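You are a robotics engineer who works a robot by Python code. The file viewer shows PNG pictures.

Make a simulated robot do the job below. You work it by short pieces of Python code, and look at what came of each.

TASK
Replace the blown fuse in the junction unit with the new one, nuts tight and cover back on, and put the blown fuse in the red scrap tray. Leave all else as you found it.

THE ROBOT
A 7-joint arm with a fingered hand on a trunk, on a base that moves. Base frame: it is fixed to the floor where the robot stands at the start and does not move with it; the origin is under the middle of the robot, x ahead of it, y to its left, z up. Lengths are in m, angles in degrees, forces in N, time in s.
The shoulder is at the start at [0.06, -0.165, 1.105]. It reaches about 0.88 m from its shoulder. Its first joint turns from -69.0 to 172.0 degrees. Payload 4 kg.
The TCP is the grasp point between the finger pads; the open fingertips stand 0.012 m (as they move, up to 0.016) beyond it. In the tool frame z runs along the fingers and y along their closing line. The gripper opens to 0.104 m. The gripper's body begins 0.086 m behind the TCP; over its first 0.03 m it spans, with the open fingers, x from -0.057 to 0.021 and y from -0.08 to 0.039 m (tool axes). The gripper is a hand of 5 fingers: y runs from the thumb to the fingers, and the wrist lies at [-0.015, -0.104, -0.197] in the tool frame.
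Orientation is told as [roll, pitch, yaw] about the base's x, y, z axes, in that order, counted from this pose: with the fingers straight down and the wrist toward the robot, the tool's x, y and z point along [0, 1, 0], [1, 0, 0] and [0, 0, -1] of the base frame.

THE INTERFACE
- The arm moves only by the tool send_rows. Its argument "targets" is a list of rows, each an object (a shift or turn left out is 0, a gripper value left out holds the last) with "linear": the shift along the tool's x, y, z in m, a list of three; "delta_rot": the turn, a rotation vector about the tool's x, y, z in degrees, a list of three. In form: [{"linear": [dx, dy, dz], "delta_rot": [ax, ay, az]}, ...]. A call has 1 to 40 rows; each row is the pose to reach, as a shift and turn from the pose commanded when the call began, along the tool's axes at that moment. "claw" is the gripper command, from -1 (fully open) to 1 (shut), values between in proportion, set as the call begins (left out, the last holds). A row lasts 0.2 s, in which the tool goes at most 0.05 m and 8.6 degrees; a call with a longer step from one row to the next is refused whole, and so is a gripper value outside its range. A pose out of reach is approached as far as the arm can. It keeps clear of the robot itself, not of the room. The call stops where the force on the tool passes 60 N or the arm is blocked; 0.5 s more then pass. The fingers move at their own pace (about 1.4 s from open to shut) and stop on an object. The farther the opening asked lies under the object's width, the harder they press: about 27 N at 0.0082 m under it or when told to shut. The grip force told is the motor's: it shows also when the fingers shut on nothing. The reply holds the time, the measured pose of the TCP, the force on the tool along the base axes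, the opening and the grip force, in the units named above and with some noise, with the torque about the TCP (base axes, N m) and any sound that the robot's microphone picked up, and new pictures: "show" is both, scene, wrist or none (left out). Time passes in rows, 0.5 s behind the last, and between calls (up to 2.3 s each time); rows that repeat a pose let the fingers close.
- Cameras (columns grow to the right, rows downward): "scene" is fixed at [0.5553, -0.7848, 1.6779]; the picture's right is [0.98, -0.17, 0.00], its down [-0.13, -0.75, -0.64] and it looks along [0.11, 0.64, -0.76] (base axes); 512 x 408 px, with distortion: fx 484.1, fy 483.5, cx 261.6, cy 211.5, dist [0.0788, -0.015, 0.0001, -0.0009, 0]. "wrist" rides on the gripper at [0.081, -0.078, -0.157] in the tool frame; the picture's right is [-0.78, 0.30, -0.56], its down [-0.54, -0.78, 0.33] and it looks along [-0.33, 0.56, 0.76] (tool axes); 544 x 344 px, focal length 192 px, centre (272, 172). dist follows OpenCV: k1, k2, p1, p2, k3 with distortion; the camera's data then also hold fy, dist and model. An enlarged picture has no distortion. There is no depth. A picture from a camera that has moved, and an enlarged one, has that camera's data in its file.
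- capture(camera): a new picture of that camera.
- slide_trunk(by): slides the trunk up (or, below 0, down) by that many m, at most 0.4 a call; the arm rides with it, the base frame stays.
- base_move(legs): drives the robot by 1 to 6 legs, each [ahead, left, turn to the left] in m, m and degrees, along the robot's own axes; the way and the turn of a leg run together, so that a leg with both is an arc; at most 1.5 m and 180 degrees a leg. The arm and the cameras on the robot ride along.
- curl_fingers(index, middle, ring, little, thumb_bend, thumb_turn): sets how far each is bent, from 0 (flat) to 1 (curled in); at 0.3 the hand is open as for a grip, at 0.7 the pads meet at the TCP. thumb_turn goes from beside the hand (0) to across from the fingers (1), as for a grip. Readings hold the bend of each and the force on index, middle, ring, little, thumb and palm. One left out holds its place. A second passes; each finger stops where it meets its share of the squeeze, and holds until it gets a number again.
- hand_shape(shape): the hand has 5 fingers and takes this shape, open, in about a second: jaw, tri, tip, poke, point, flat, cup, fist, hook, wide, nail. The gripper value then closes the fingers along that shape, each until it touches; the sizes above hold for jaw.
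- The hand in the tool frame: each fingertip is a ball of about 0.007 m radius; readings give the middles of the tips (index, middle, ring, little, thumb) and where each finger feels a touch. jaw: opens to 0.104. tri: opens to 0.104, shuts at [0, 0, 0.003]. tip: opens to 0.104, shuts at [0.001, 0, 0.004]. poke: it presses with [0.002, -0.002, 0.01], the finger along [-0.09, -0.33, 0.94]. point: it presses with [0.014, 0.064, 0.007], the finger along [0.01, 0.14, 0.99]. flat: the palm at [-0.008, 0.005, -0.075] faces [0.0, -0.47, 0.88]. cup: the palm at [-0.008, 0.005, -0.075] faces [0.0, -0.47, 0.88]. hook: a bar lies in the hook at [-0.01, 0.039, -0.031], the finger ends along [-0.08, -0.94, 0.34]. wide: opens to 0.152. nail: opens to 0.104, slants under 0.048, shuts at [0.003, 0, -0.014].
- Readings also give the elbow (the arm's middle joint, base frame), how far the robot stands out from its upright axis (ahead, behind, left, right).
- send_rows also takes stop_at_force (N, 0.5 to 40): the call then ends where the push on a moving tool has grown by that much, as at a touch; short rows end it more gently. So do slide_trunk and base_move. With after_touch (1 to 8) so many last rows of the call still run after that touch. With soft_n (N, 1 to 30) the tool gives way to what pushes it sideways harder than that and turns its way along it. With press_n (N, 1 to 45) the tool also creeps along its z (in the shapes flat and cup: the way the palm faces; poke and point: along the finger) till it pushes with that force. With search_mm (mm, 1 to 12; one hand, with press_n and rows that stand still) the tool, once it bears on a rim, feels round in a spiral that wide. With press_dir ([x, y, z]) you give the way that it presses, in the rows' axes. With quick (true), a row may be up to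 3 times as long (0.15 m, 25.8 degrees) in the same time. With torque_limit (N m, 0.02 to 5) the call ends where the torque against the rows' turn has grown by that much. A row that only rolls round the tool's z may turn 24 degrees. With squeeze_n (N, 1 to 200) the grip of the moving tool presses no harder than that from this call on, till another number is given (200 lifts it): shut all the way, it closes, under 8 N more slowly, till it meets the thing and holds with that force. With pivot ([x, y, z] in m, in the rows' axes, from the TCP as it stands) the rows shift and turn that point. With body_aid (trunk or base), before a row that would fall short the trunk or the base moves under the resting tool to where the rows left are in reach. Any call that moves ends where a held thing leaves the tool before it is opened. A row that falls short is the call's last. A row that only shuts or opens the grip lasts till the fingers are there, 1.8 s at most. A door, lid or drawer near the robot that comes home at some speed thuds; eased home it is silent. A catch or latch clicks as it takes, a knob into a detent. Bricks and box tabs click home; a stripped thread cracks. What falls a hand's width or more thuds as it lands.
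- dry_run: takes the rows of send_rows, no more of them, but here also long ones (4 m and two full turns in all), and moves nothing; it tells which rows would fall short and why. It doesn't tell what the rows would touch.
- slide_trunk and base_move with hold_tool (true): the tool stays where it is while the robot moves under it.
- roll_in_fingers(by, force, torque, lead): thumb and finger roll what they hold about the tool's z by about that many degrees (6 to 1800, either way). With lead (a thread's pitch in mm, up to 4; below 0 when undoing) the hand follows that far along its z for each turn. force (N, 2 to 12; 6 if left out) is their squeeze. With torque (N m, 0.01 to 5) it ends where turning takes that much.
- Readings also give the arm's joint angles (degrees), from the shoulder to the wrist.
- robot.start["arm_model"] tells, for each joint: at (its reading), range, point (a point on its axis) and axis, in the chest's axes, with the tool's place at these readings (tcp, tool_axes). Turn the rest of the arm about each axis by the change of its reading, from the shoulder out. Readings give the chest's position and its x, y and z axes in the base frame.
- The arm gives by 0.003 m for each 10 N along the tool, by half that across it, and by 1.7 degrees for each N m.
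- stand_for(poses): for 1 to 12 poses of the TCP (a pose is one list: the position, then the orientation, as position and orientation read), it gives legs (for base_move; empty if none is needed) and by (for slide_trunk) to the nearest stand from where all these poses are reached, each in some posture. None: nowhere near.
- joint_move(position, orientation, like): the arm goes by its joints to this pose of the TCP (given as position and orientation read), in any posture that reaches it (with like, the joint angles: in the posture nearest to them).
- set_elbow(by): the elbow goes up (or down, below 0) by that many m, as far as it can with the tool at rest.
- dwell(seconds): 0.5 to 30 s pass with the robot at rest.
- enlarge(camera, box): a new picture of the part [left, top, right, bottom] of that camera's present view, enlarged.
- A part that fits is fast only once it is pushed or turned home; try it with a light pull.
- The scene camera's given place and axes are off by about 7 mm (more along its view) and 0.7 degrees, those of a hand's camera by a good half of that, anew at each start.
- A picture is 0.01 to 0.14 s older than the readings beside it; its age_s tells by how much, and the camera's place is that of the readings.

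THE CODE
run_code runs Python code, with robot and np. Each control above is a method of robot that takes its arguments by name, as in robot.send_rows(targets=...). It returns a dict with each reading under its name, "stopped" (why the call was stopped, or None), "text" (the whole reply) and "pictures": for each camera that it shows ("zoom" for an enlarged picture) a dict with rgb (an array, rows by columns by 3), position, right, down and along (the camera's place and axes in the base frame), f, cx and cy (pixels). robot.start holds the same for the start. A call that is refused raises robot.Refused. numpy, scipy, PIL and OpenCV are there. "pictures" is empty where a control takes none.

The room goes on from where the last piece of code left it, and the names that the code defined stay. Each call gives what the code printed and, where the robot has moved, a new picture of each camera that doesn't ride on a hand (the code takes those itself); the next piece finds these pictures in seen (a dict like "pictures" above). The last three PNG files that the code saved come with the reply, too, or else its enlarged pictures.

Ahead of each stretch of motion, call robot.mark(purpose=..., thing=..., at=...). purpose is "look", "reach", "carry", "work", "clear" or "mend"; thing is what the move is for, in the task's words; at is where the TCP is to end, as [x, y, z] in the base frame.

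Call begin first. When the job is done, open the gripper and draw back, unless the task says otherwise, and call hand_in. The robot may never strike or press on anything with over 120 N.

Request:
begin()

```text
The code runs in /workdir/runs/start0.
clock: 0.0
position: [0.3636, 0.1567, 1.1146]
orientation: [0.1, 0.1, -0.1]
wrist_force: [-0.4, -0.1, -0.2]
torque: [0.01, -0.01, 0.02]
gripper_width: 0.1034
finger_force: 0.1
shape: jaw
bend: [0.3, 0.3, 0.3, 0.3, 0.3, 0.97]
finger forces: [0.0, 0.0, 0.1, 0.0, 0.0, 0.0]
fingertips: [[0.006, 0.058, 0.0035], [-0.0109, 0.0593, 0.0044], [-0.0273, 0.0586, 0.0005], [-0.0432, 0.0571, -0.0185], [-0.0005, -0.0604, 0.002]]
joint angles: [118.8, 2.5, -74.7, 108.1, 86.5, -106.6, 104.1]
elbow: [0.3566, -0.161, 1.2721]
trunk travel left (down, up): [-0.6, 0.31]
robot x, y, heading: [-0.0026, 0.0004, -0.0]
stands out: [0.44, 0.24, 0.24, 0.24]
chest position: [0.0031, -0.0015, 1.1054]
chest axes: [[1.0, 0.0, -0.0022], [0.0, 1.0, 0.0006], [0.0022, -0.0006, 1.0]]
at 0 s; pictures: scene
```

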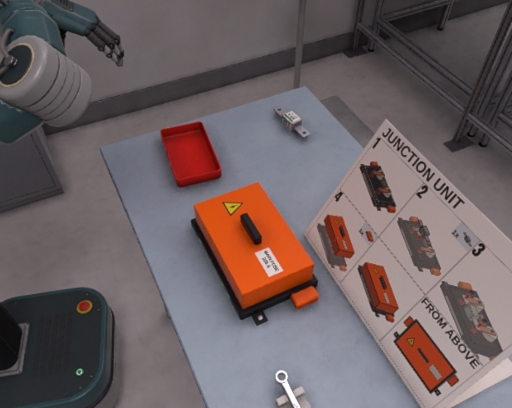

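```python
import json
print({k:v for k,v in robot.start.items() if k not in('pictures','text')})
p=robot.start['pictures']
for k,v in p.items(): print(k,{a:b for a,b in v.items() if a!='rgb'})
from PIL import Image
def sv(r,name,cam=None,scale=1):
    pics=r['pictures'] if 'pictures' in r else r
    k=cam or list(pics)[0]
    im=Image.fromarray(np.asarray(pics[k]['rgb']).astype(np.uint8))
    if scale!=1: im=im.resize((int(im.width*scale),int(im.height*scale)),Image.LANCZOS)
    im.save(name); return pics[k]
r=robot.enlarge(camera='scene',box=[300,110,512,408]); z=sv(r,'card.png'); print(z['rgb'].shape,{a:b for a,b in z.items() if a!='rgb'})
r=robot.enlarge(camera='scene',box=[170,170,340,340]); z=sv(r,'unit.png')
r=robot.capture(camera='wrist'); w0=sv(r,'w.png',scale=2); print({a:b for a,b in w0.items() if a!='rgb'})
```

```text
{'stopped': None, 'clock': 0.0, 'position': [0.3636, 0.1567, 1.1146], 'orientation': [0.1, 0.1, -0.1], 'wrist_force': [-0.4, -0.1, -0.2], 'torque': [0.01, -0.01, 0.02], 'gripper_width': 0.1034, 'finger_force': 0.1, 'shape': 'jaw', 'bend': [0.3, 0.3, 0.3, 0.3, 0.3, 0.97], 'finger forces': [0.0, 0.0, 0.1, 0.0, 0.0, 0.0], 'fingertips': [[0.006, 0.058, 0.0035], [-0.0109, 0.0593, 0.0044], [-0.0273, 0.0586, 0.0005], [-0.0432, 0.0571, -0.0185], [-0.0005, -0.0604, 0.002]], 'joint angles': [118.8, 2.5, -74.7, 108.1, 86.5, -106.6, 104.1], 'elbow': [0.3566, -0.161, 1.2721], 'trunk travel left (down, up)': [-0.6, 0.31], 'robot x, y, heading': [-0.0026, 0.0004, -0.0], 'stands out': [0.44, 0.24, 0.24, 0.24], 'chest position': [0.0031, -0.0015, 1.1054], 'chest axes': [[1.0, 0.0, -0.0022], [0.0, 1.0, 0.0006], [0.0022, -0.0006, 1.0]], 'arm_model': {'at': [118.77, 2.46, -74.71, 108.14, 86.53, -106.63, 104.07], 'range': [[-66.0, 170.0], [-23.0, 147.0], [-147.0, 147.0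], [2.0, 144.0], [-164.0, 164.0], [-115.0, 115.0], [-172.0, 172.0]], 'point': [[0.0575, -0.0943, 0.0001], [0.0575, -0.1643, 0.0001], [0.1468, -0.1687, 0.0494], [0.3531, -0.1596, 0.1693], [0.3324, -0.0593, 0.189], [0.2543, 0.143, 0.208], [0.2876, 0.143, 0.1642]], 'axis': [[0.0, -1.0, 0.0006], [0.4832, -0.0005, -0.8755], [0.8747, -0.0427, 0.4828], [-0.476, -0.263, 0.8392], [-0.359, 0.9292, 0.0876], [0.7726, 0.2432, 0.5865], [0.6045, 0.0006, -0.7966]], 'slides': [False, False, False, False, False, False, False], 'tcp': [0.3594, 0.1581, 0.0112], 'tool_axes': [[-0.0005, 1.0, 0.0004], [1.0, 0.0005, 0.0034], [0.0034, 0.0004, -1.0]]}}
scene {'position': array([ 0.5553, -0.7848,  1.6779]), 'right': array([ 0.9848, -0.1735,  0.    ]), 'down': array([-0.1326, -0.7527, -0.6449]), 'along': array([ 0.1119,  0.6351, -0.7643]), 'f': 484.1, 'cx': 261.6, 'cy': 211.5, 'fy': 483.5, 'dist': array([ 0.0788, -0.015 ,  0.0001, -0.0009,  0.    ]), 'model': 'radial', 'age_s': 0.123}
wrist {'position': array([0.286 , 0.2379, 1.2714]), 'right': array([ 0.2983, -0.7767,  0.5548]), 'down': array([-0.7764, -0.5355, -0.3322]), 'along': array([ 0.5551, -0.3317, -0.7627]), 'f': 192.2, 'cx': 272.0, 'cy': 172.0, 'age_s': 0.027}
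(410, 512, 3) {'position': array([ 0.5553, -0.7848,  1.6779]), 'right': array([ 0.9848, -0.1735,  0.    ]), 'down': array([-0.1326, -0.7527, -0.6449]), 'along': array([ 0.1119,  0.6351, -0.7643]), 'f': 671.0, 'cx': 149.4, 'cy': 140.2, 'age_s': 0.123}
{'position': array([0.286 , 0.2379, 1.2714]), 'right': array([ 0.2983, -0.7767,  0.5548]), 'down': array([-0.7764, -0.5355, -0.3322]), 'along': array([ 0.5551, -0.3317, -0.7627]), 'f': 192.2, 'cx': 272.0, 'cy': 172.0, 'age_s': 0.027}
at 0 s; pictures: card.png, unit.png, w.png
```

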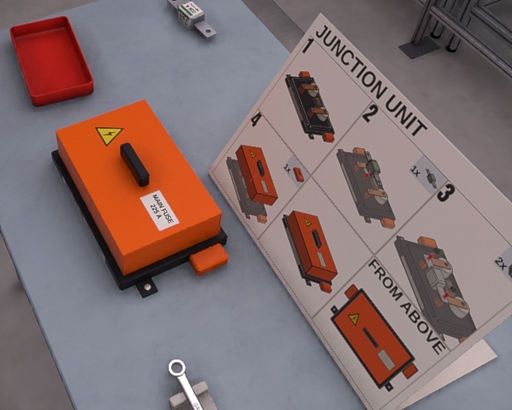

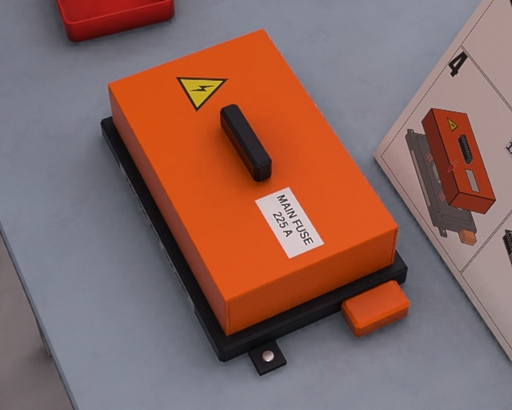

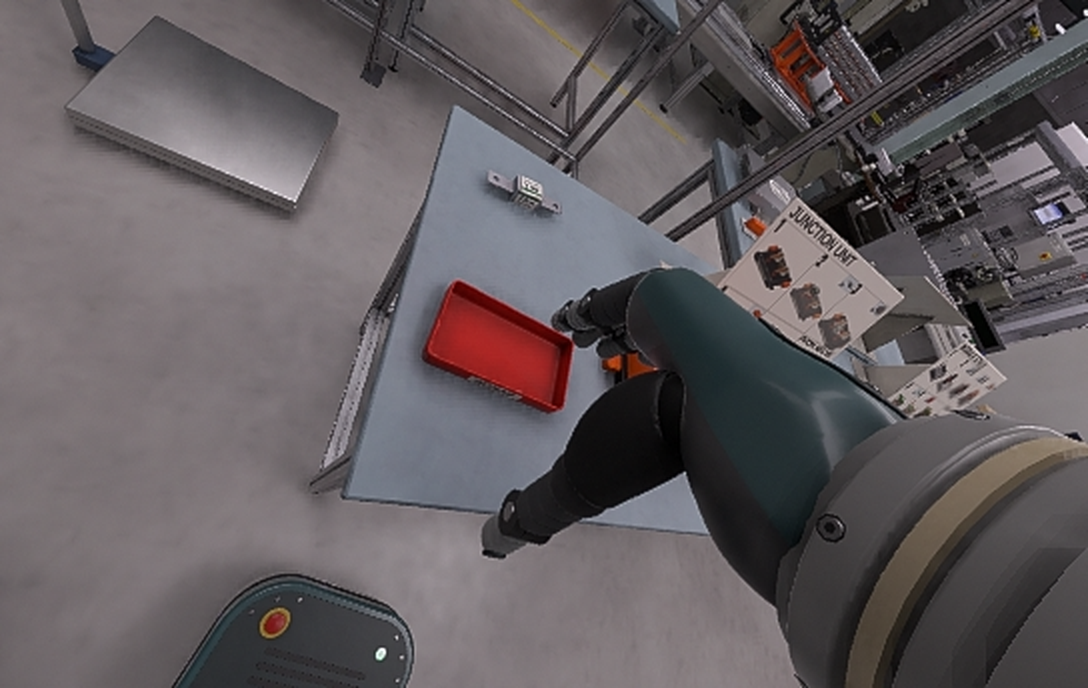

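```python
r=robot.enlarge(camera='scene',box=[350,140,450,220]); z=sv(r,'c1.png',scale=2)
r=robot.enlarge(camera='scene',box=[390,200,490,280]); z=sv(r,'c2.png',scale=2)
r=robot.enlarge(camera='scene',box=[402,255,512,365]); z=sv(r,'c3.png',scale=2)
```

```text
at 0 s; pictures: c1.png, c2.png, c3.png
```

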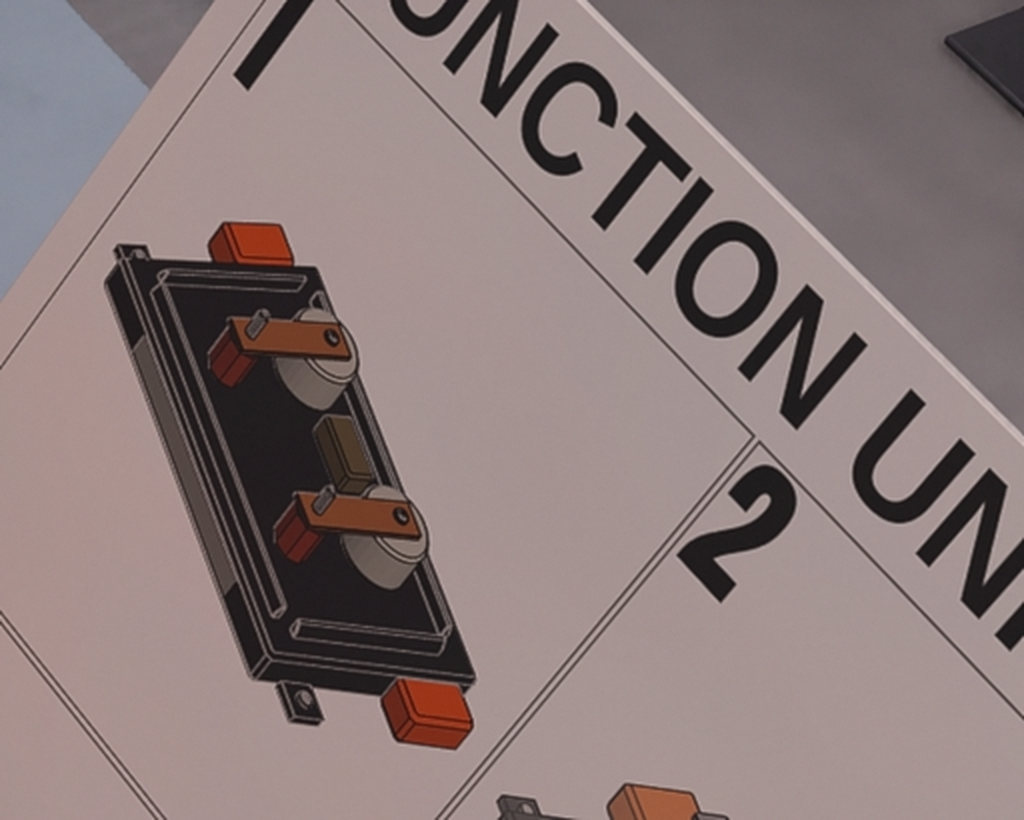

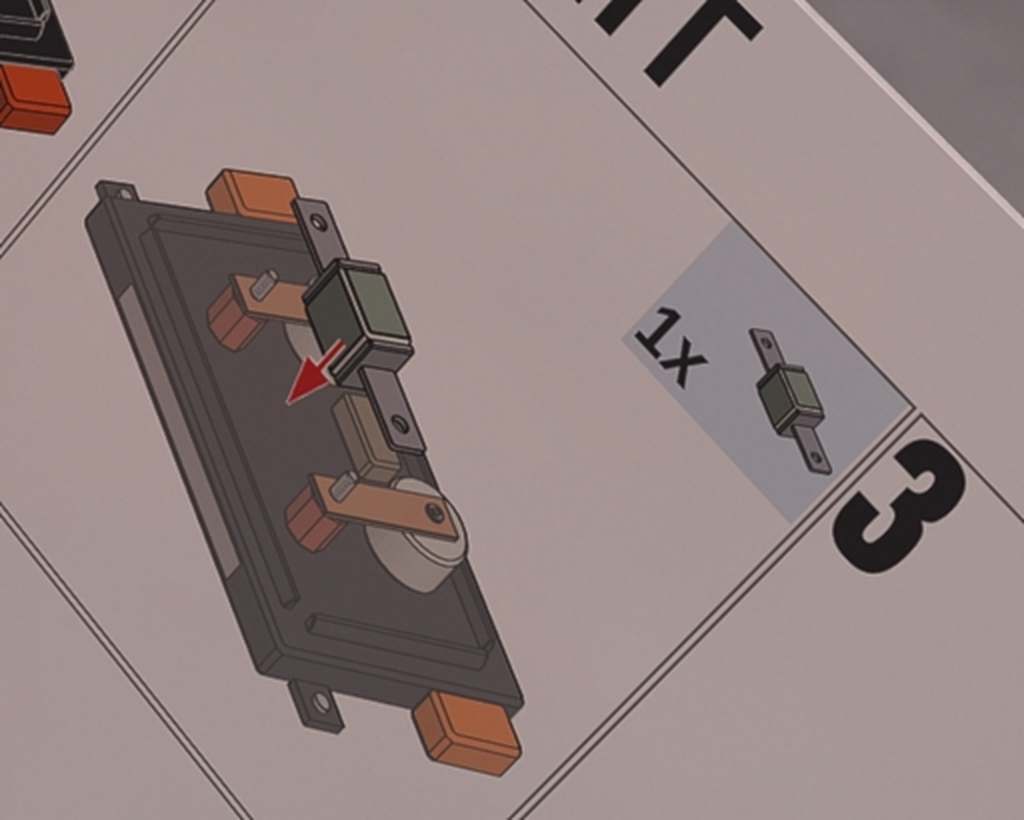

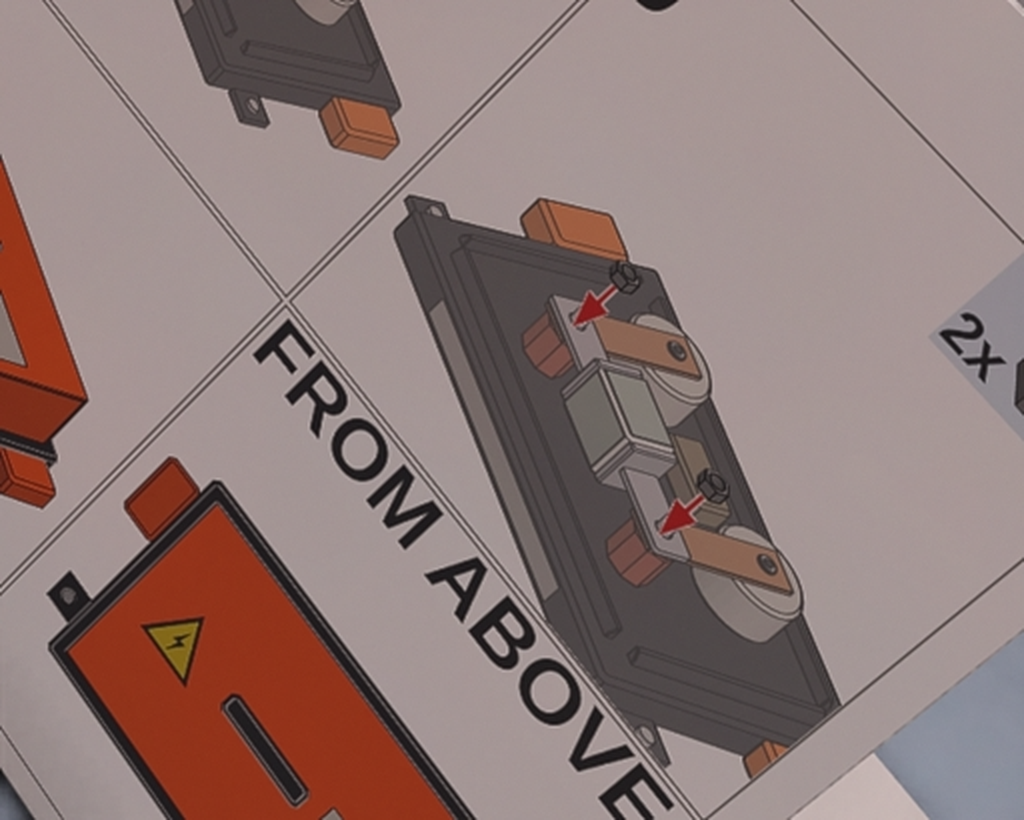

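```python
r=robot.enlarge(camera='scene',box=[305,190,425,330]); z=sv(r,'c1.png',scale=2)
r=robot.enlarge(camera='scene',box=[250,90,335,158]); z=sv(r,'c2.png',scale=2)
r=robot.enlarge(camera='scene',box=[250,340,335,408]); z=sv(r,'c3.png',scale=2)
```

```text
at 0 s; pictures: c1.png, c2.png, c3.png
```

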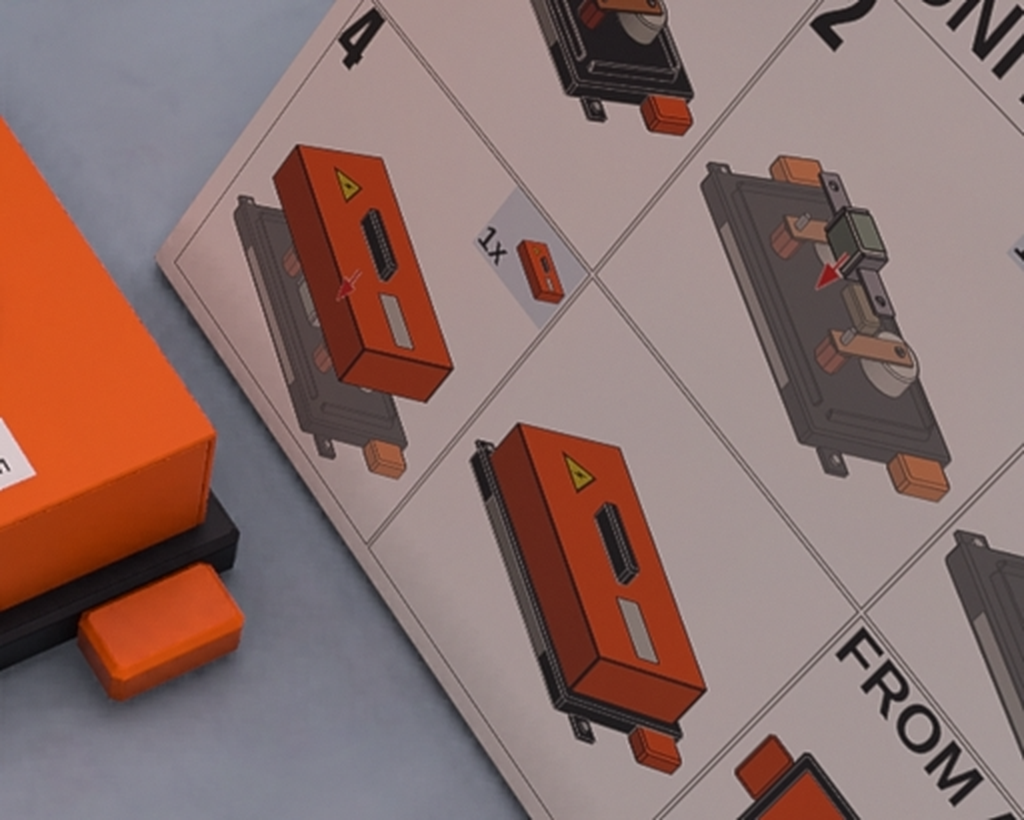

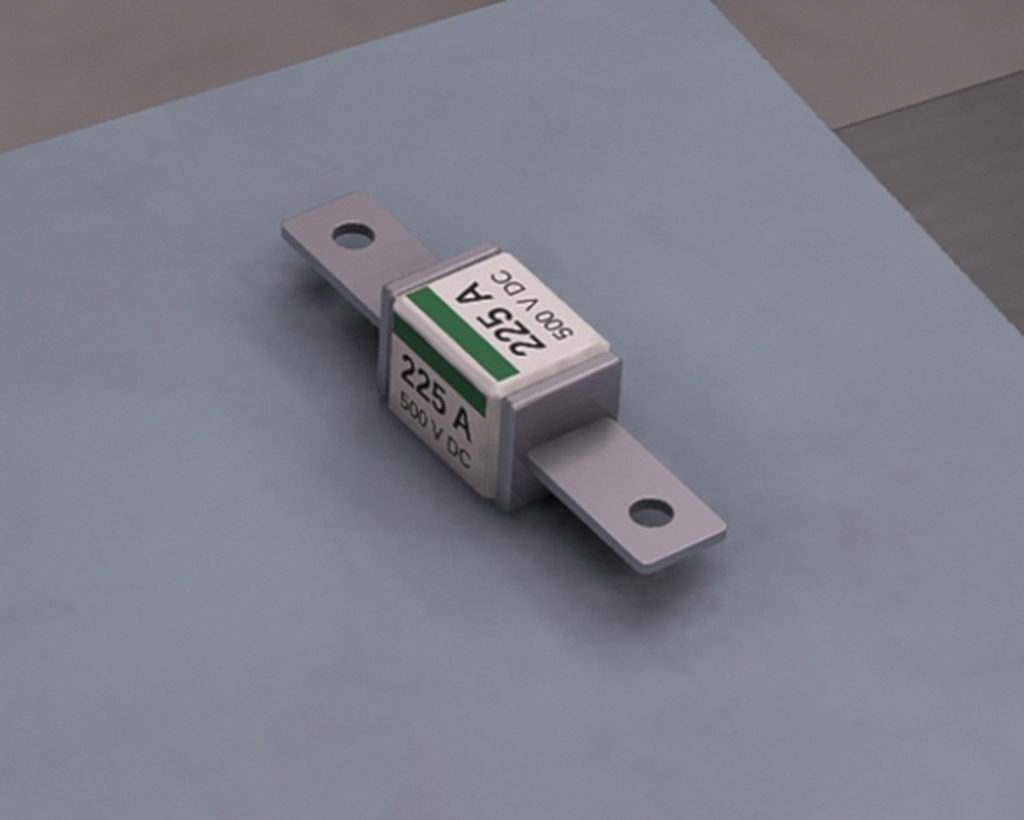

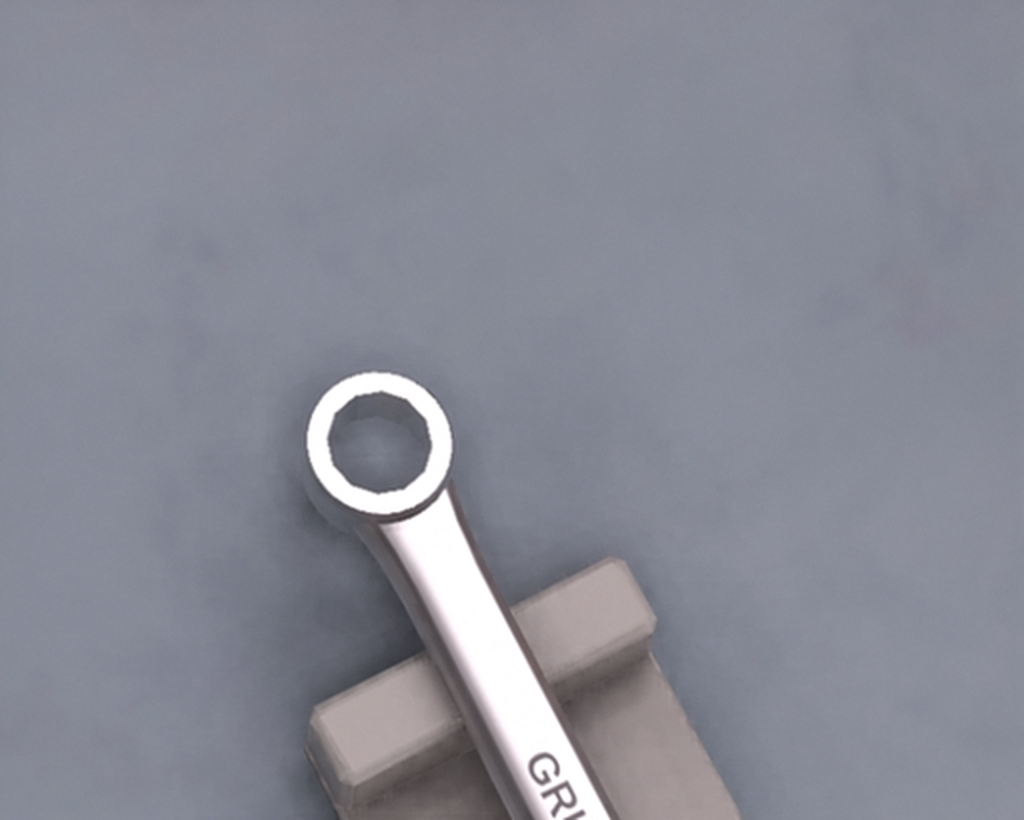

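```python
import cv2
from scipy.spatial.transform import Rotation as Rot
from PIL import ImageDraw
np.set_printoptions(precision=4,suppress=True,linewidth=150)
def meta(z): return {a:b for a,b in z.items() if a!='rgb'}
def ray(c,u,v):
    x=(u-c['cx'])/c['f']; y=(v-c['cy'])/c.get('fy',c['f'])
    if 'dist' in c and c['dist'] is not None:
        K=np.array([[c['f'],0,c['cx']],[0,c.get('fy',c['f']),c['cy']],[0,0,1.]])
        x,y=cv2.undistortPoints(np.array([[[u,v]]],float),K,np.array(c['dist'],float))[0,0]
    d=np.array(c['along'])+x*np.array(c['right'])+y*np.array(c['down'])
    return np.array(c['position'],float),d/np.linalg.norm(d)
def onz(c,u,v,z):
    o,d=ray(c,u,v); return o+d*(z-o[2])/d[2]
def proj(c,P):
    d=np.array(P)-np.array(c['position']); 
    x=d@np.array(c['right']);y=d@np.array(c['down']);w=d@np.array(c['along'])
    x/=w;y/=w
    if 'dist' in c and c['dist'] is not None:
        k1,k2,p1,p2,k3=c['dist']; r2=x*x+y*y; k=1+k1*r2+k2*r2*r2
        x,y=x*k+2*p1*x*y+p2*(r2+2*x*x), y*k+p1*(r2+2*y*y)+2*p2*x*y
    return np.array([c['cx']+c['f']*x,c['cy']+c.get('fy',c['f'])*y])
def tri(*rs):
    A=np.zeros((3,3));b=np.zeros(3)
    for o,d in rs:
        M=np.eye(3)-np.outer(d,d);A+=M;b+=M@o
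    P=np.linalg.solve(A,b)
    return P,[float(np.linalg.norm((np.eye(3)-np.outer(d,d))@(P-o))) for o,d in rs]
Z={}
def zoom(cam,box,name,scale=2):
    r=robot.enlarge(camera=cam,box=[int(round(b)) for b in box]); z=dict(r['pictures']['zoom'])
    im=Image.fromarray(np.asarray(z['rgb']).astype(np.uint8))
    if scale!=1:
        im=im.resize((int(im.width*scale),int(im.height*scale)),Image.LANCZOS)
        z['f']*=scale; z['cx']=z['cx']*scale; z['cy']=z['cy']*scale
    z['rgb']=np.asarray(im); im.save(name+'.png'); Z[name]=z; return z
z=zoom('scene',[250,90,335,158],'s_fuse');print(meta(z),z['rgb'].shape)
z=zoom('wrist',[215,65,305,122],'w_fuse');print(meta(z),z['rgb'].shape)
z=zoom('wrist',[160,120,350,260],'w_tray');print(meta(z),z['rgb'].shape)
```

```text
{'position': array([ 0.5553, -0.7848,  1.6779]), 'right': array([ 0.9848, -0.1735,  0.    ]), 'down': array([-0.1326, -0.7527, -0.6449]), 'along': array([ 0.1119,  0.6351, -0.7643]), 'f': 5843.6, 'cx': 140.0, 'cy': 1462.6, 'age_s': 0.123} (820, 1024, 3)
{'position': array([0.286 , 0.2379, 1.2714]), 'right': array([ 0.2983, -0.7767,  0.5548]), 'down': array([-0.7764, -0.5355, -0.3322]), 'along': array([ 0.5551, -0.3317, -0.7627]), 'f': 2319.8, 'cx': 688.8, 'cy': 1291.6, 'age_s': 0.027} (688, 1088, 3)
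{'position': array([0.286 , 0.2379, 1.2714]), 'right': array([ 0.2983, -0.7767,  0.5548]), 'down': array([-0.7764, -0.5355, -0.3322]), 'along': array([ 0.5551, -0.3317, -0.7627]), 'f': 944.4, 'cx': 627.6, 'cy': 255.6, 'age_s': 0.027} (688, 1088, 3)
at 0 s; pictures: s_fuse.png, w_fuse.png, w_tray.png
```

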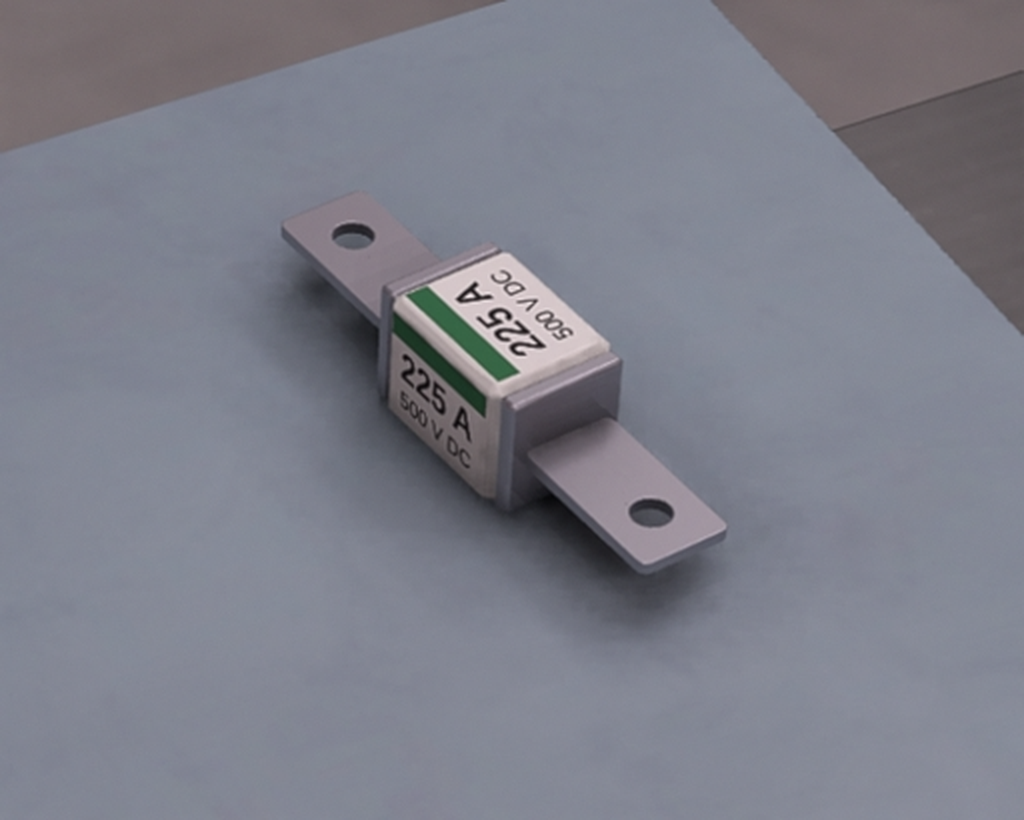

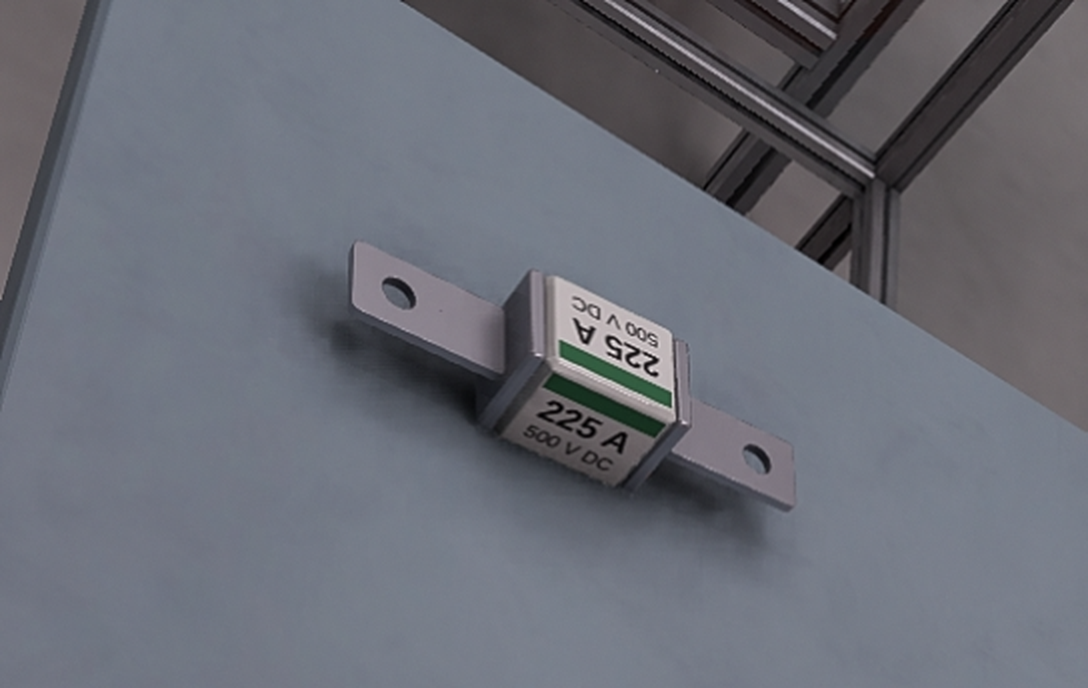

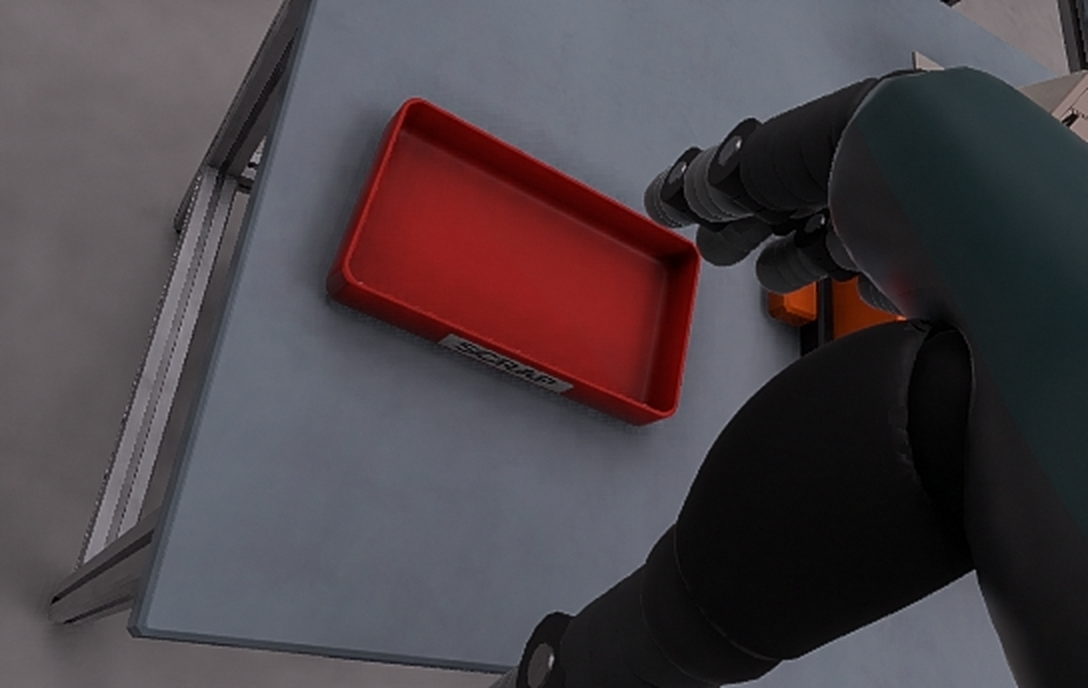

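```python
S=robot.start['pictures']['scene']
print(tri(ray(Z['s_fuse'],353,235),ray(Z['w_fuse'],398,293)))
print(tri(ray(Z['s_fuse'],651,512),ray(Z['w_fuse'],757,459)))
z=zoom('scene',[90,100,240,220],'s_tray')
z=zoom('scene',[170,170,340,340],'s_unit')
print(tri(ray(S,306,86.5),ray(w0,228,53)))
print(tri(ray(S,100.5,147.5),ray(w0,171.5,248)))
```

```text
(array([0.784 , 0.2346, 0.8657]), [0.0023805590368222674, 0.0023805590368224734])
(array([0.8276, 0.1323, 0.8657]), [0.0022547477578196058, 0.0022547477578195294])
(array([0.8844, 0.3472, 0.8463]), [0.001794727433921594, 0.0017947274339215108])
(array([0.3175, 0.1877, 0.8426]), [0.0019350811940938137, 0.0019350811940937957])
at 0 s; pictures: s_tray.png, s_unit.png
```

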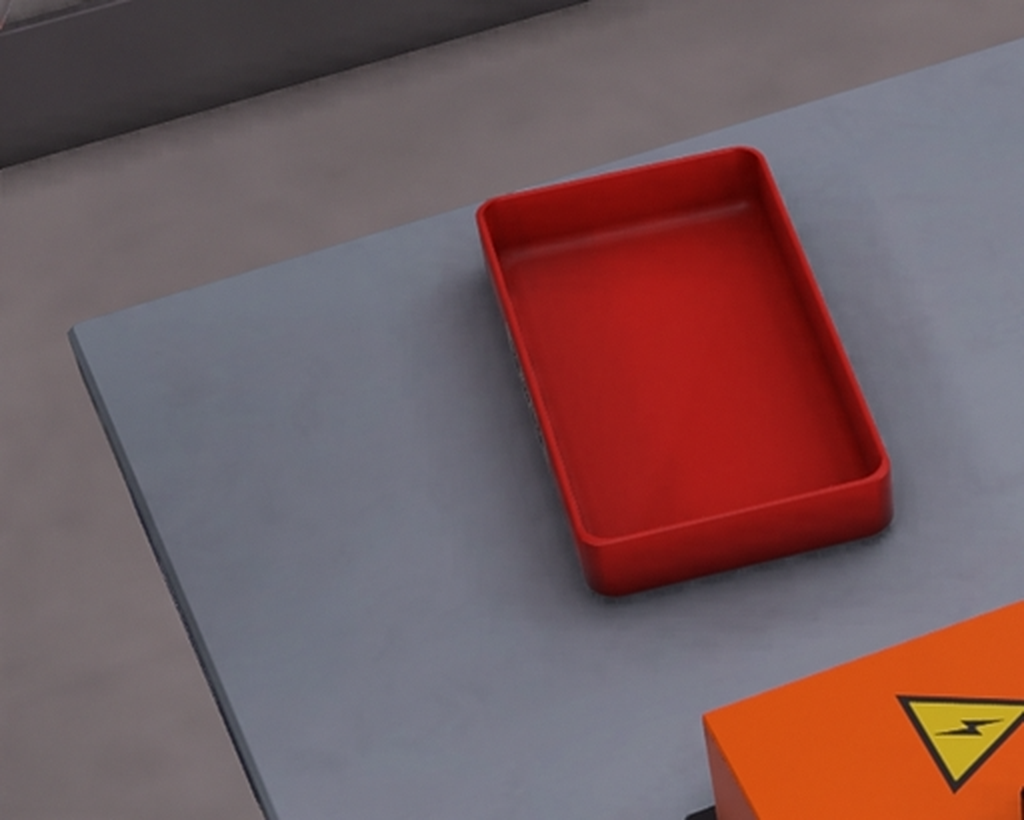

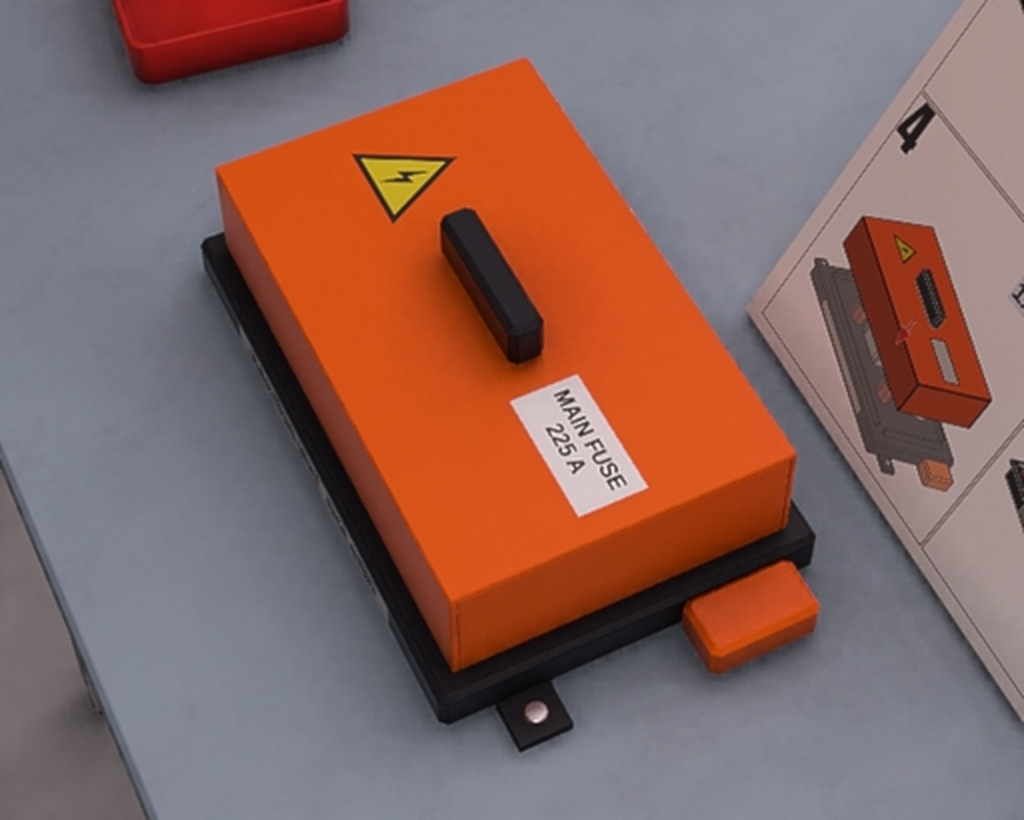

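```python
ZT=0.845
U=Z['s_unit']
def vert(c,top,bot,zb):
    B=onz(c,*bot,zb); o,d=ray(c,*top)
    t=((B-o)[:2]@d[:2])/(d[:2]@d[:2]); return B,o+t*d
print('base corner',vert(U,(441,700),(443,724),ZT))
print('base corner2',vert(U,(815,535),(812,565),ZT))
for zb in (0.861,0.865):
    print('cover',vert(U,(455,602),(455,672),zb),vert(U,(796,454),(786,527),zb))
for zt in (0.915,0.92,0.925):
    C=[onz(U,*p,zt) for p in [(217,168),(527,58),(796,454),(455,602)]]
    print(zt,np.array(C),np.mean(C,0),[np.linalg.norm(C[i]-C[(i+1)%4]) for i in range(4)],np.degrees(np.arctan2(*(C[1]-C[0])[1::-1])),np.degrees(np.arctan2(*(C[0]-C[3])[1::-1])))
print('handle',vert(U,(527,325),(527,361),0.92))
for zt in (0.94,0.945): print([onz(U,*p,zt) for p in [(456,213),(527,323)]])
T=Z['s_tray']
print('tray',vert(T,(605,541),(609,596),ZT)); print([onz(T,*p,0.875) for p in [(478,203),(757,143),(892,470),(588,546)]])
print('card',[onz(S,*p,ZT) for p in [(304,236),(420,408),(512,372)]])
print('ring',onz(S,281.7,376.7,0.875),onz(S,300,408,0.875))
print('table edge',[onz(S,*p,ZT) for p in [(100.5,147.5),(207,408),(306,86.5),(362,146)]])
```

```text
base corner (array([ 0.5921, -0.35  ,  0.845 ]), array([ 0.5919, -0.35  ,  0.8645]))
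base corner2 (array([ 0.7521, -0.3051,  0.845 ]), array([ 0.7514, -0.3048,  0.8678]))
cover (array([ 0.5992, -0.3371,  0.861 ]), array([ 0.6008, -0.3372,  0.914 ])) (array([ 0.7423, -0.295 ,  0.861 ]), array([ 0.742 , -0.2949,  0.914 ]))
cover (array([ 0.599 , -0.3393,  0.865 ]), array([ 0.6005, -0.3394,  0.9177])) (array([ 0.7414, -0.2974,  0.865 ]), array([ 0.7411, -0.2973,  0.9177]))
0.915 [[ 0.5316 -0.1083  0.915 ]
 [ 0.6744 -0.067   0.915 ]
 [ 0.7418 -0.2956  0.915 ]
 [ 0.6007 -0.3378  0.915 ]] [ 0.6371 -0.2022  0.915 ] [np.float64(0.148658375853135), np.float64(0.2383219850798768), np.float64(0.14729353696183253), np.float64(0.23970878088469977)] 16.137508943668344 106.75841162388791
0.92 [[ 0.5317 -0.1128  0.92  ]
 [ 0.6736 -0.0717  0.92  ]
 [ 0.7406 -0.2988  0.92  ]
 [ 0.6004 -0.3408  0.92  ]] [ 0.6366 -0.206   0.92  ] [np.float64(0.14768407793825009), np.float64(0.2367600373470162), np.float64(0.1463281841176732), np.float64(0.2381377441768436)] 16.137508943668326 106.75841162388791
0.925 [[ 0.5319 -0.1172  0.925 ]
 [ 0.6728 -0.0764  0.925 ]
 [ 0.7393 -0.302   0.925 ]
 [ 0.6001 -0.3437  0.925 ]] [ 0.636  -0.2098  0.925 ] [np.float64(0.14670978002336532), np.float64(0.23519808961415556), np.float64(0.1453628312735138), np.float64(0.23656670746898742)] 16.137508943668337 106.75841162388792
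handle (array([ 0.6453, -0.2367,  0.92  ]), array([ 0.6454, -0.2367,  0.9439]))
[array([ 0.6269, -0.172 ,  0.94  ]), array([ 0.6461, -0.2328,  0.94  ])]
[array([ 0.6264, -0.1761,  0.945 ]), array([ 0.6454, -0.2366,  0.945 ])]
tray (array([0.5016, 0.0134, 0.845 ]), array([0.5036, 0.0135, 0.8716]))
[array([0.4691, 0.192 , 0.875 ]), array([0.5738, 0.2085, 0.875 ]), array([0.6028, 0.0269, 0.875 ]), array([0.4981, 0.0088, 0.875 ])]
card [array([ 0.7553, -0.1768,  0.845 ]), array([ 0.8614, -0.5571,  0.845 ]), array([ 1.0398, -0.5246,  0.845 ])]
ring [ 0.6432 -0.48    0.875 ] [ 0.662  -0.5341  0.875 ]
table edge [array([0.3164, 0.1842, 0.845 ]), array([ 0.514 , -0.4977,  0.845 ]), array([0.8836, 0.3463, 0.845 ]), array([0.965, 0.077, 0.845])]
at 0 s; pictures: none, as the robot has not moved
```

```python
from scipy.optimize import least_squares
AM=robot.start['arm_model']
q0=np.radians(AM['at']); PT=np.array(AM['point']); AX=np.array(AM['axis']); AX/=np.linalg.norm(AX,axis=1)[:,None]
RNG=np.radians(AM['range']); TCP0=np.array(AM['tcp']); TA=np.array(AM['tool_axes']).T
def rodr(a,t):
    K=np.array([[0,-a[2],a[1]],[a[2],0,-a[0]],[-a[1],a[0],0]]); return np.eye(3)+np.sin(t)*K+(1-np.cos(t))*K@K
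def fk(q,full=False):
    R=np.eye(3);p=np.zeros(3);pts=[];axs=[]
    for i in range(7):
        pts.append(R@PT[i]+p);axs.append(R@AX[i])
        Ri=rodr(AX[i],q[i]-q0[i]); p=p+R@(PT[i]-Ri@PT[i]); R=R@Ri
    if full: return R@TCP0+p,R@TA,np.array(pts),np.array(axs)
    return R@TCP0+p,R@TA
R0=np.array([[0,1,0],[1,0,0],[0,0,-1.]]).T
def Rof(o): return Rot.from_euler('xyz',o,degrees=True).as_matrix()@R0
def oof(R): return Rot.from_matrix(R@R0.T).as_euler('xyz',degrees=True)
def Rz(d): return Rot.from_euler('z',d,degrees=True).as_matrix()
TH=16.3
eu=Rz(TH)[:,0]; ev=Rz(TH)[:,1]; ez=np.array([0,0,1.])
def W(u,v,z): return u*eu+v*ev+z*ez
def UV(P): return np.array([np.dot(P,eu),np.dot(P,ev),P[2]])
mid=RNG.mean(1);half=(RNG[:,1]-RNG[:,0])/2
def ik(P,R,base,qi,iters=150):
    bx,by,bh,bz=base
    Pc=Rz(-bh)@(np.array(P)-[bx,by,bz]); Rc=Rz(-bh)@R
    q=qi.copy()
    for k in range(iters):
        p,r,pts,axs=fk(q,True)
        e=np.r_[Pc-p,0.3*Rot.from_matrix(Rc@r.T).as_rotvec()]
        J=np.vstack([np.cross(axs,p-pts).T,0.3*axs.T])
        Ji=J.T@np.linalg.inv(J@J.T+1e-4*np.eye(6))
        g=-((q-mid)/half)**5*0.15
        dq=Ji@e+(np.eye(7)-np.linalg.pinv(J)@J)@g
        dq*=min(1,0.2/np.abs(dq).max())
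        q=np.clip(q+dq,RNG[:,0],RNG[:,1])
        if np.abs(dq).max()<1e-3:break
    return q,np.linalg.norm(e),np.degrees(np.minimum(q-RNG[:,0],RNG[:,1]-q).min())
def spp(nu,nv,ang,L=0.1): 
    return W(nu,nv,0.9)+L*Rz(ang)[:,0],ang-270
poses={'cover':(W(.554,-.374,.93),TH),'park':(W(.74,-.23,.915),TH),'span':(W(.48,-.74,.87),TH+3),'new':(W(.825,-.05,.865),TH+6),'tray':(W(.545,-.045,.87),TH),
'R250':spp(.52,-.43,240),'R300':spp(.52,-.43,300),'L180':spp(.52,-.32,180),'L240':spp(.52,-.32,240),'nutL':(W(.52,-.32,.9),TH),'nutR':(W(.52,-.43,.9),TH)}
for bu,bv,bh,bz in [(0,0,0,1.105),(.07,-.06,TH,1.105),(.07,-.06,TH,1.25),(.07,-.12,TH,1.2),(.07,-.12,TH,1.3),(.07,-.18,TH,1.2),(.07,-.18,TH,1.3),(.05,-.12,35,1.25)]:
    b=W(bu,bv,0); out=[]
    for k,(P,yaw) in poses.items():
        q,e,m=ik(P,Rof([0,0,yaw]),(b[0],b[1],bh,bz),q0)
        out.append(f"{k}:{'%.0f'%m if e<0.002 else 'X'}")
    print(bu,bv,bh,bz,out)
print(robot.stand_for(poses=[list(map(float,P))+[0,0,float(y)] for P,y in poses.values()])['text'])
```

```text
0 0 0 1.105 ['cover:50', 'park:33', 'span:X', 'new:X', 'tray:39', 'R250:38', 'R300:48', 'L180:13', 'L240:28', 'nutL:40', 'nutR:52']
0.07 -0.06 16.3 1.105 ['cover:23', 'park:46', 'span:41', 'new:33', 'tray:22', 'R250:14', 'R300:47', 'L180:X', 'L240:3', 'nutL:13', 'nutR:24']
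0.07 -0.06 16.3 1.25 ['cover:28', 'park:55', 'span:46', 'new:26', 'tray:30', 'R250:21', 'R300:53', 'L180:X', 'L240:11', 'nutL:20', 'nutR:30']
0.07 -0.12 16.3 1.2 ['cover:20', 'park:49', 'span:33', 'new:19', 'tray:27', 'R250:11', 'R300:40', 'L180:X', 'L240:4', 'nutL:13', 'nutR:20']
0.07 -0.12 16.3 1.3 ['cover:27', 'park:54', 'span:54', 'new:X', 'tray:30', 'R250:20', 'R300:48', 'L180:X', 'L240:14', 'nutL:22', 'nutR:29']
0.07 -0.18 16.3 1.2 ['cover:17', 'park:46', 'span:48', 'new:X', 'tray:26', 'R250:6', 'R300:32', 'L180:X', 'L240:3', 'nutL:12', 'nutR:15']
0.07 -0.18 16.3 1.3 ['cover:25', 'park:47', 'span:29', 'new:X', 'tray:29', 'R250:16', 'R300:40', 'L180:X', 'L240:13', 'nutL:21', 'nutR:24']
0.05 -0.12 35 1.25 ['cover:20', 'park:55', 'span:22', 'new:44', 'tray:26', 'R250:13', 'R300:39', 'L180:X', 'L240:4', 'nutL:13', 'nutR:22']
legs: [[0.225, -0.075, 0.0]]
by: -0.2
at 0 s; pictures: scene
```

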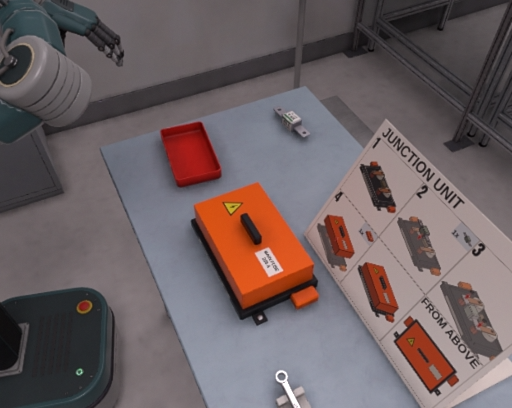

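```python
import time
poses={'cover':(W(.554,-.374,.93),TH),'new':(W(.825,-.05,.865),TH+6),'newup':(W(.825,-.05,.93),TH+6),'span':(W(.48,-.74,.87),TH+3),'L200':spp(.52,-.32,200),'L240':spp(.52,-.32,240),'R250':spp(.52,-.43,250),'nutL':(W(.52,-.32,.9),TH)}
res=[];t=time.time()
for bu in (0.03,0.07,0.10):
  for bv in (-.04,0.03,0.1):
    for bh in (-10,10,30):
      for bz in (1.15,1.25):
        b=W(bu,bv,0); out=[]
        for k,(P,yaw) in poses.items():
            q,e,m=ik(P,Rof([0,0,yaw]),(b[0],b[1],bh,bz),q0,60)
            out.append(round(m) if e<0.002 else -round(e*1000))
        res.append((min(out),bu,bv,bh,bz,out))
    if time.time()-t>50: break
res.sort(reverse=True)
print(list(poses))
for r in res[:14]: print(r)
print(time.time()-t)
```

```text
['cover', 'new', 'newup', 'span', 'L200', 'L240', 'R250', 'nutL']
(7, 0.07, -0.04, 30, 1.25, [25, 53, 56, 12, 7, 8, 26, 17])
(5, 0.07, -0.04, 10, 1.25, [32, 16, 22, 35, 5, 15, 30, 24])
(5, 0.07, -0.04, 10, 1.15, [28, 24, 25, 44, 5, 8, 24, 18])
(3, 0.1, -0.04, 30, 1.25, [21, 57, 56, 20, 3, 5, 23, 12])
(3, 0.1, -0.04, 10, 1.25, [27, 26, 29, 36, 3, 10, 26, 19])
(3, 0.1, -0.04, 10, 1.15, [23, 30, 31, 37, 4, 3, 20, 13])
(0, 0.03, -0.04, 30, 1.15, [28, 48, 51, 23, 0, 7, 25, 17])
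(-3, 0.07, -0.04, 30, 1.15, [21, 55, 50, 31, -3, 1, 20, 10])
(-10, 0.1, 0.03, 10, 1.15, [31, 39, 40, -10, 3, 10, 31, 19])
(-14, 0.03, -0.04, 10, 1.15, [36, -14, -8, 37, 7, 15, 30, 26])
(-19, 0.07, 0.03, 10, 1.15, [36, 33, 34, -19, 5, 15, 35, 24])
(-26, 0.1, 0.03, 10, 1.25, [35, 35, 38, -26, 10, 17, 37, 25])
(-28, 0.1, 0.03, -10, 1.15, [42, 3, 5, -28, 11, 19, 39, 30])
(-33, 0.03, -0.04, 10, 1.25, [40, -33, -21, 18, 7, 21, 36, 31])
17.463680744171143
at 0 s; pictures: none, as the robot has not moved
```

```python
res=[]
for bu in (0.02,0.04,0.06):
  for bv in (-.08,-.05,-0.02):
    for bh in (16,24):
      for bz in (1.22,1.28):
        b=W(bu,bv,0); out=[]
        for k,(P,yaw) in poses.items():
            q,e,m=ik(P,Rof([0,0,yaw]),(b[0],b[1],bh,bz),q0,80)
            out.append(round(m) if e<0.002 else -round(e*1000))
        res.append((min(out),bu,bv,bh,bz,out))
res.sort(reverse=True)
print(list(poses))
for r in res[:16]: print(r)
b=W(.05,-.04,0)
for k,(P,yaw) in poses.items():
    q,e,m=ik(P,Rof([0,0,yaw]),(b[0],b[1],20,1.25),q0,200); print(k,np.degrees(q).round(),round(e,4),(fk(q,True)[2][3]).round(2))
```

```text
['cover', 'new', 'newup', 'span', 'L200', 'L240', 'R250', 'nutL']
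(7, 0.06, -0.02, 24, 1.22, [29, 45, 48, 26, 7, 10, 28, 19])
(7, 0.06, -0.05, 24, 1.28, [30, 36, 41, 34, 7, 14, 29, 22])
(7, 0.04, -0.02, 24, 1.22, [32, 39, 44, 17, 7, 13, 31, 23])
(7, 0.04, -0.05, 24, 1.28, [33, 21, 37, 28, 7, 17, 32, 25])
(6, 0.04, -0.02, 16, 1.22, [35, 21, 29, 16, 6, 16, 33, 26])
(5, 0.06, -0.02, 16, 1.22, [32, 31, 34, 26, 5, 13, 30, 22])
(5, 0.04, -0.05, 16, 1.22, [32, 11, 24, 39, 5, 14, 28, 23])
(5, 0.02, -0.05, 24, 1.22, [33, 19, 31, 27, 5, 14, 29, 24])
(4, 0.06, -0.05, 16, 1.28, [33, 15, 27, 33, 4, 16, 31, 25])
(4, 0.06, -0.05, 16, 1.22, [29, 27, 30, 32, 4, 10, 26, 20])
(4, 0.04, -0.05, 24, 1.22, [29, 36, 40, 5, 4, 11, 27, 20])
(4, 0.04, -0.08, 24, 1.28, [30, 5, 32, 29, 4, 15, 28, 23])
(4, 0.02, -0.08, 24, 1.22, [30, 5, 26, 10, 4, 12, 25, 22])
(3, 0.06, -0.08, 16, 1.22, [26, 21, 26, 25, 3, 9, 22, 18])
(3, 0.04, -0.08, 24, 1.22, [26, 31, 36, 10, 3, 9, 22, 18])
(1, 0.06, -0.08, 24, 1.22, [23, 37, 40, 17, 1, 6, 20, 15])
cover [ 44.  85. -64. 112.  52. -44.  47.] 0.0 [ 0.1  -0.5  -0.03]
new [ 67.   7. -69.  32.  46. -46.  29.] 0.0 [ 0.37 -0.19 -0.12]
newup [ 72.  12. -71.  43.  48. -55.  33.] 0.0 [ 0.38 -0.21 -0.1 ]
span [ 13.  64.  14.  34.  86. -64. -63.] 0.0 [ 0.11 -0.47 -0.14]
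L200 [  60.   69.  -88.  129.   48. -110.  152.] 0.0 [ 0.18 -0.47 -0.07]
L240 [ 32.  88. -65. 130.  28. -76. 109.] 0.0 [ 0.08 -0.5  -0.02]
R250 [ 35. 100. -72. 114.  34. -44.  91.] 0.0 [ 0.04 -0.5   0.04]
nutL [ 38.  82. -64. 121.  37. -48.  62.] 0.0 [ 0.1  -0.5  -0.04]
at 0 s; pictures: none, as the robot has not moved
```

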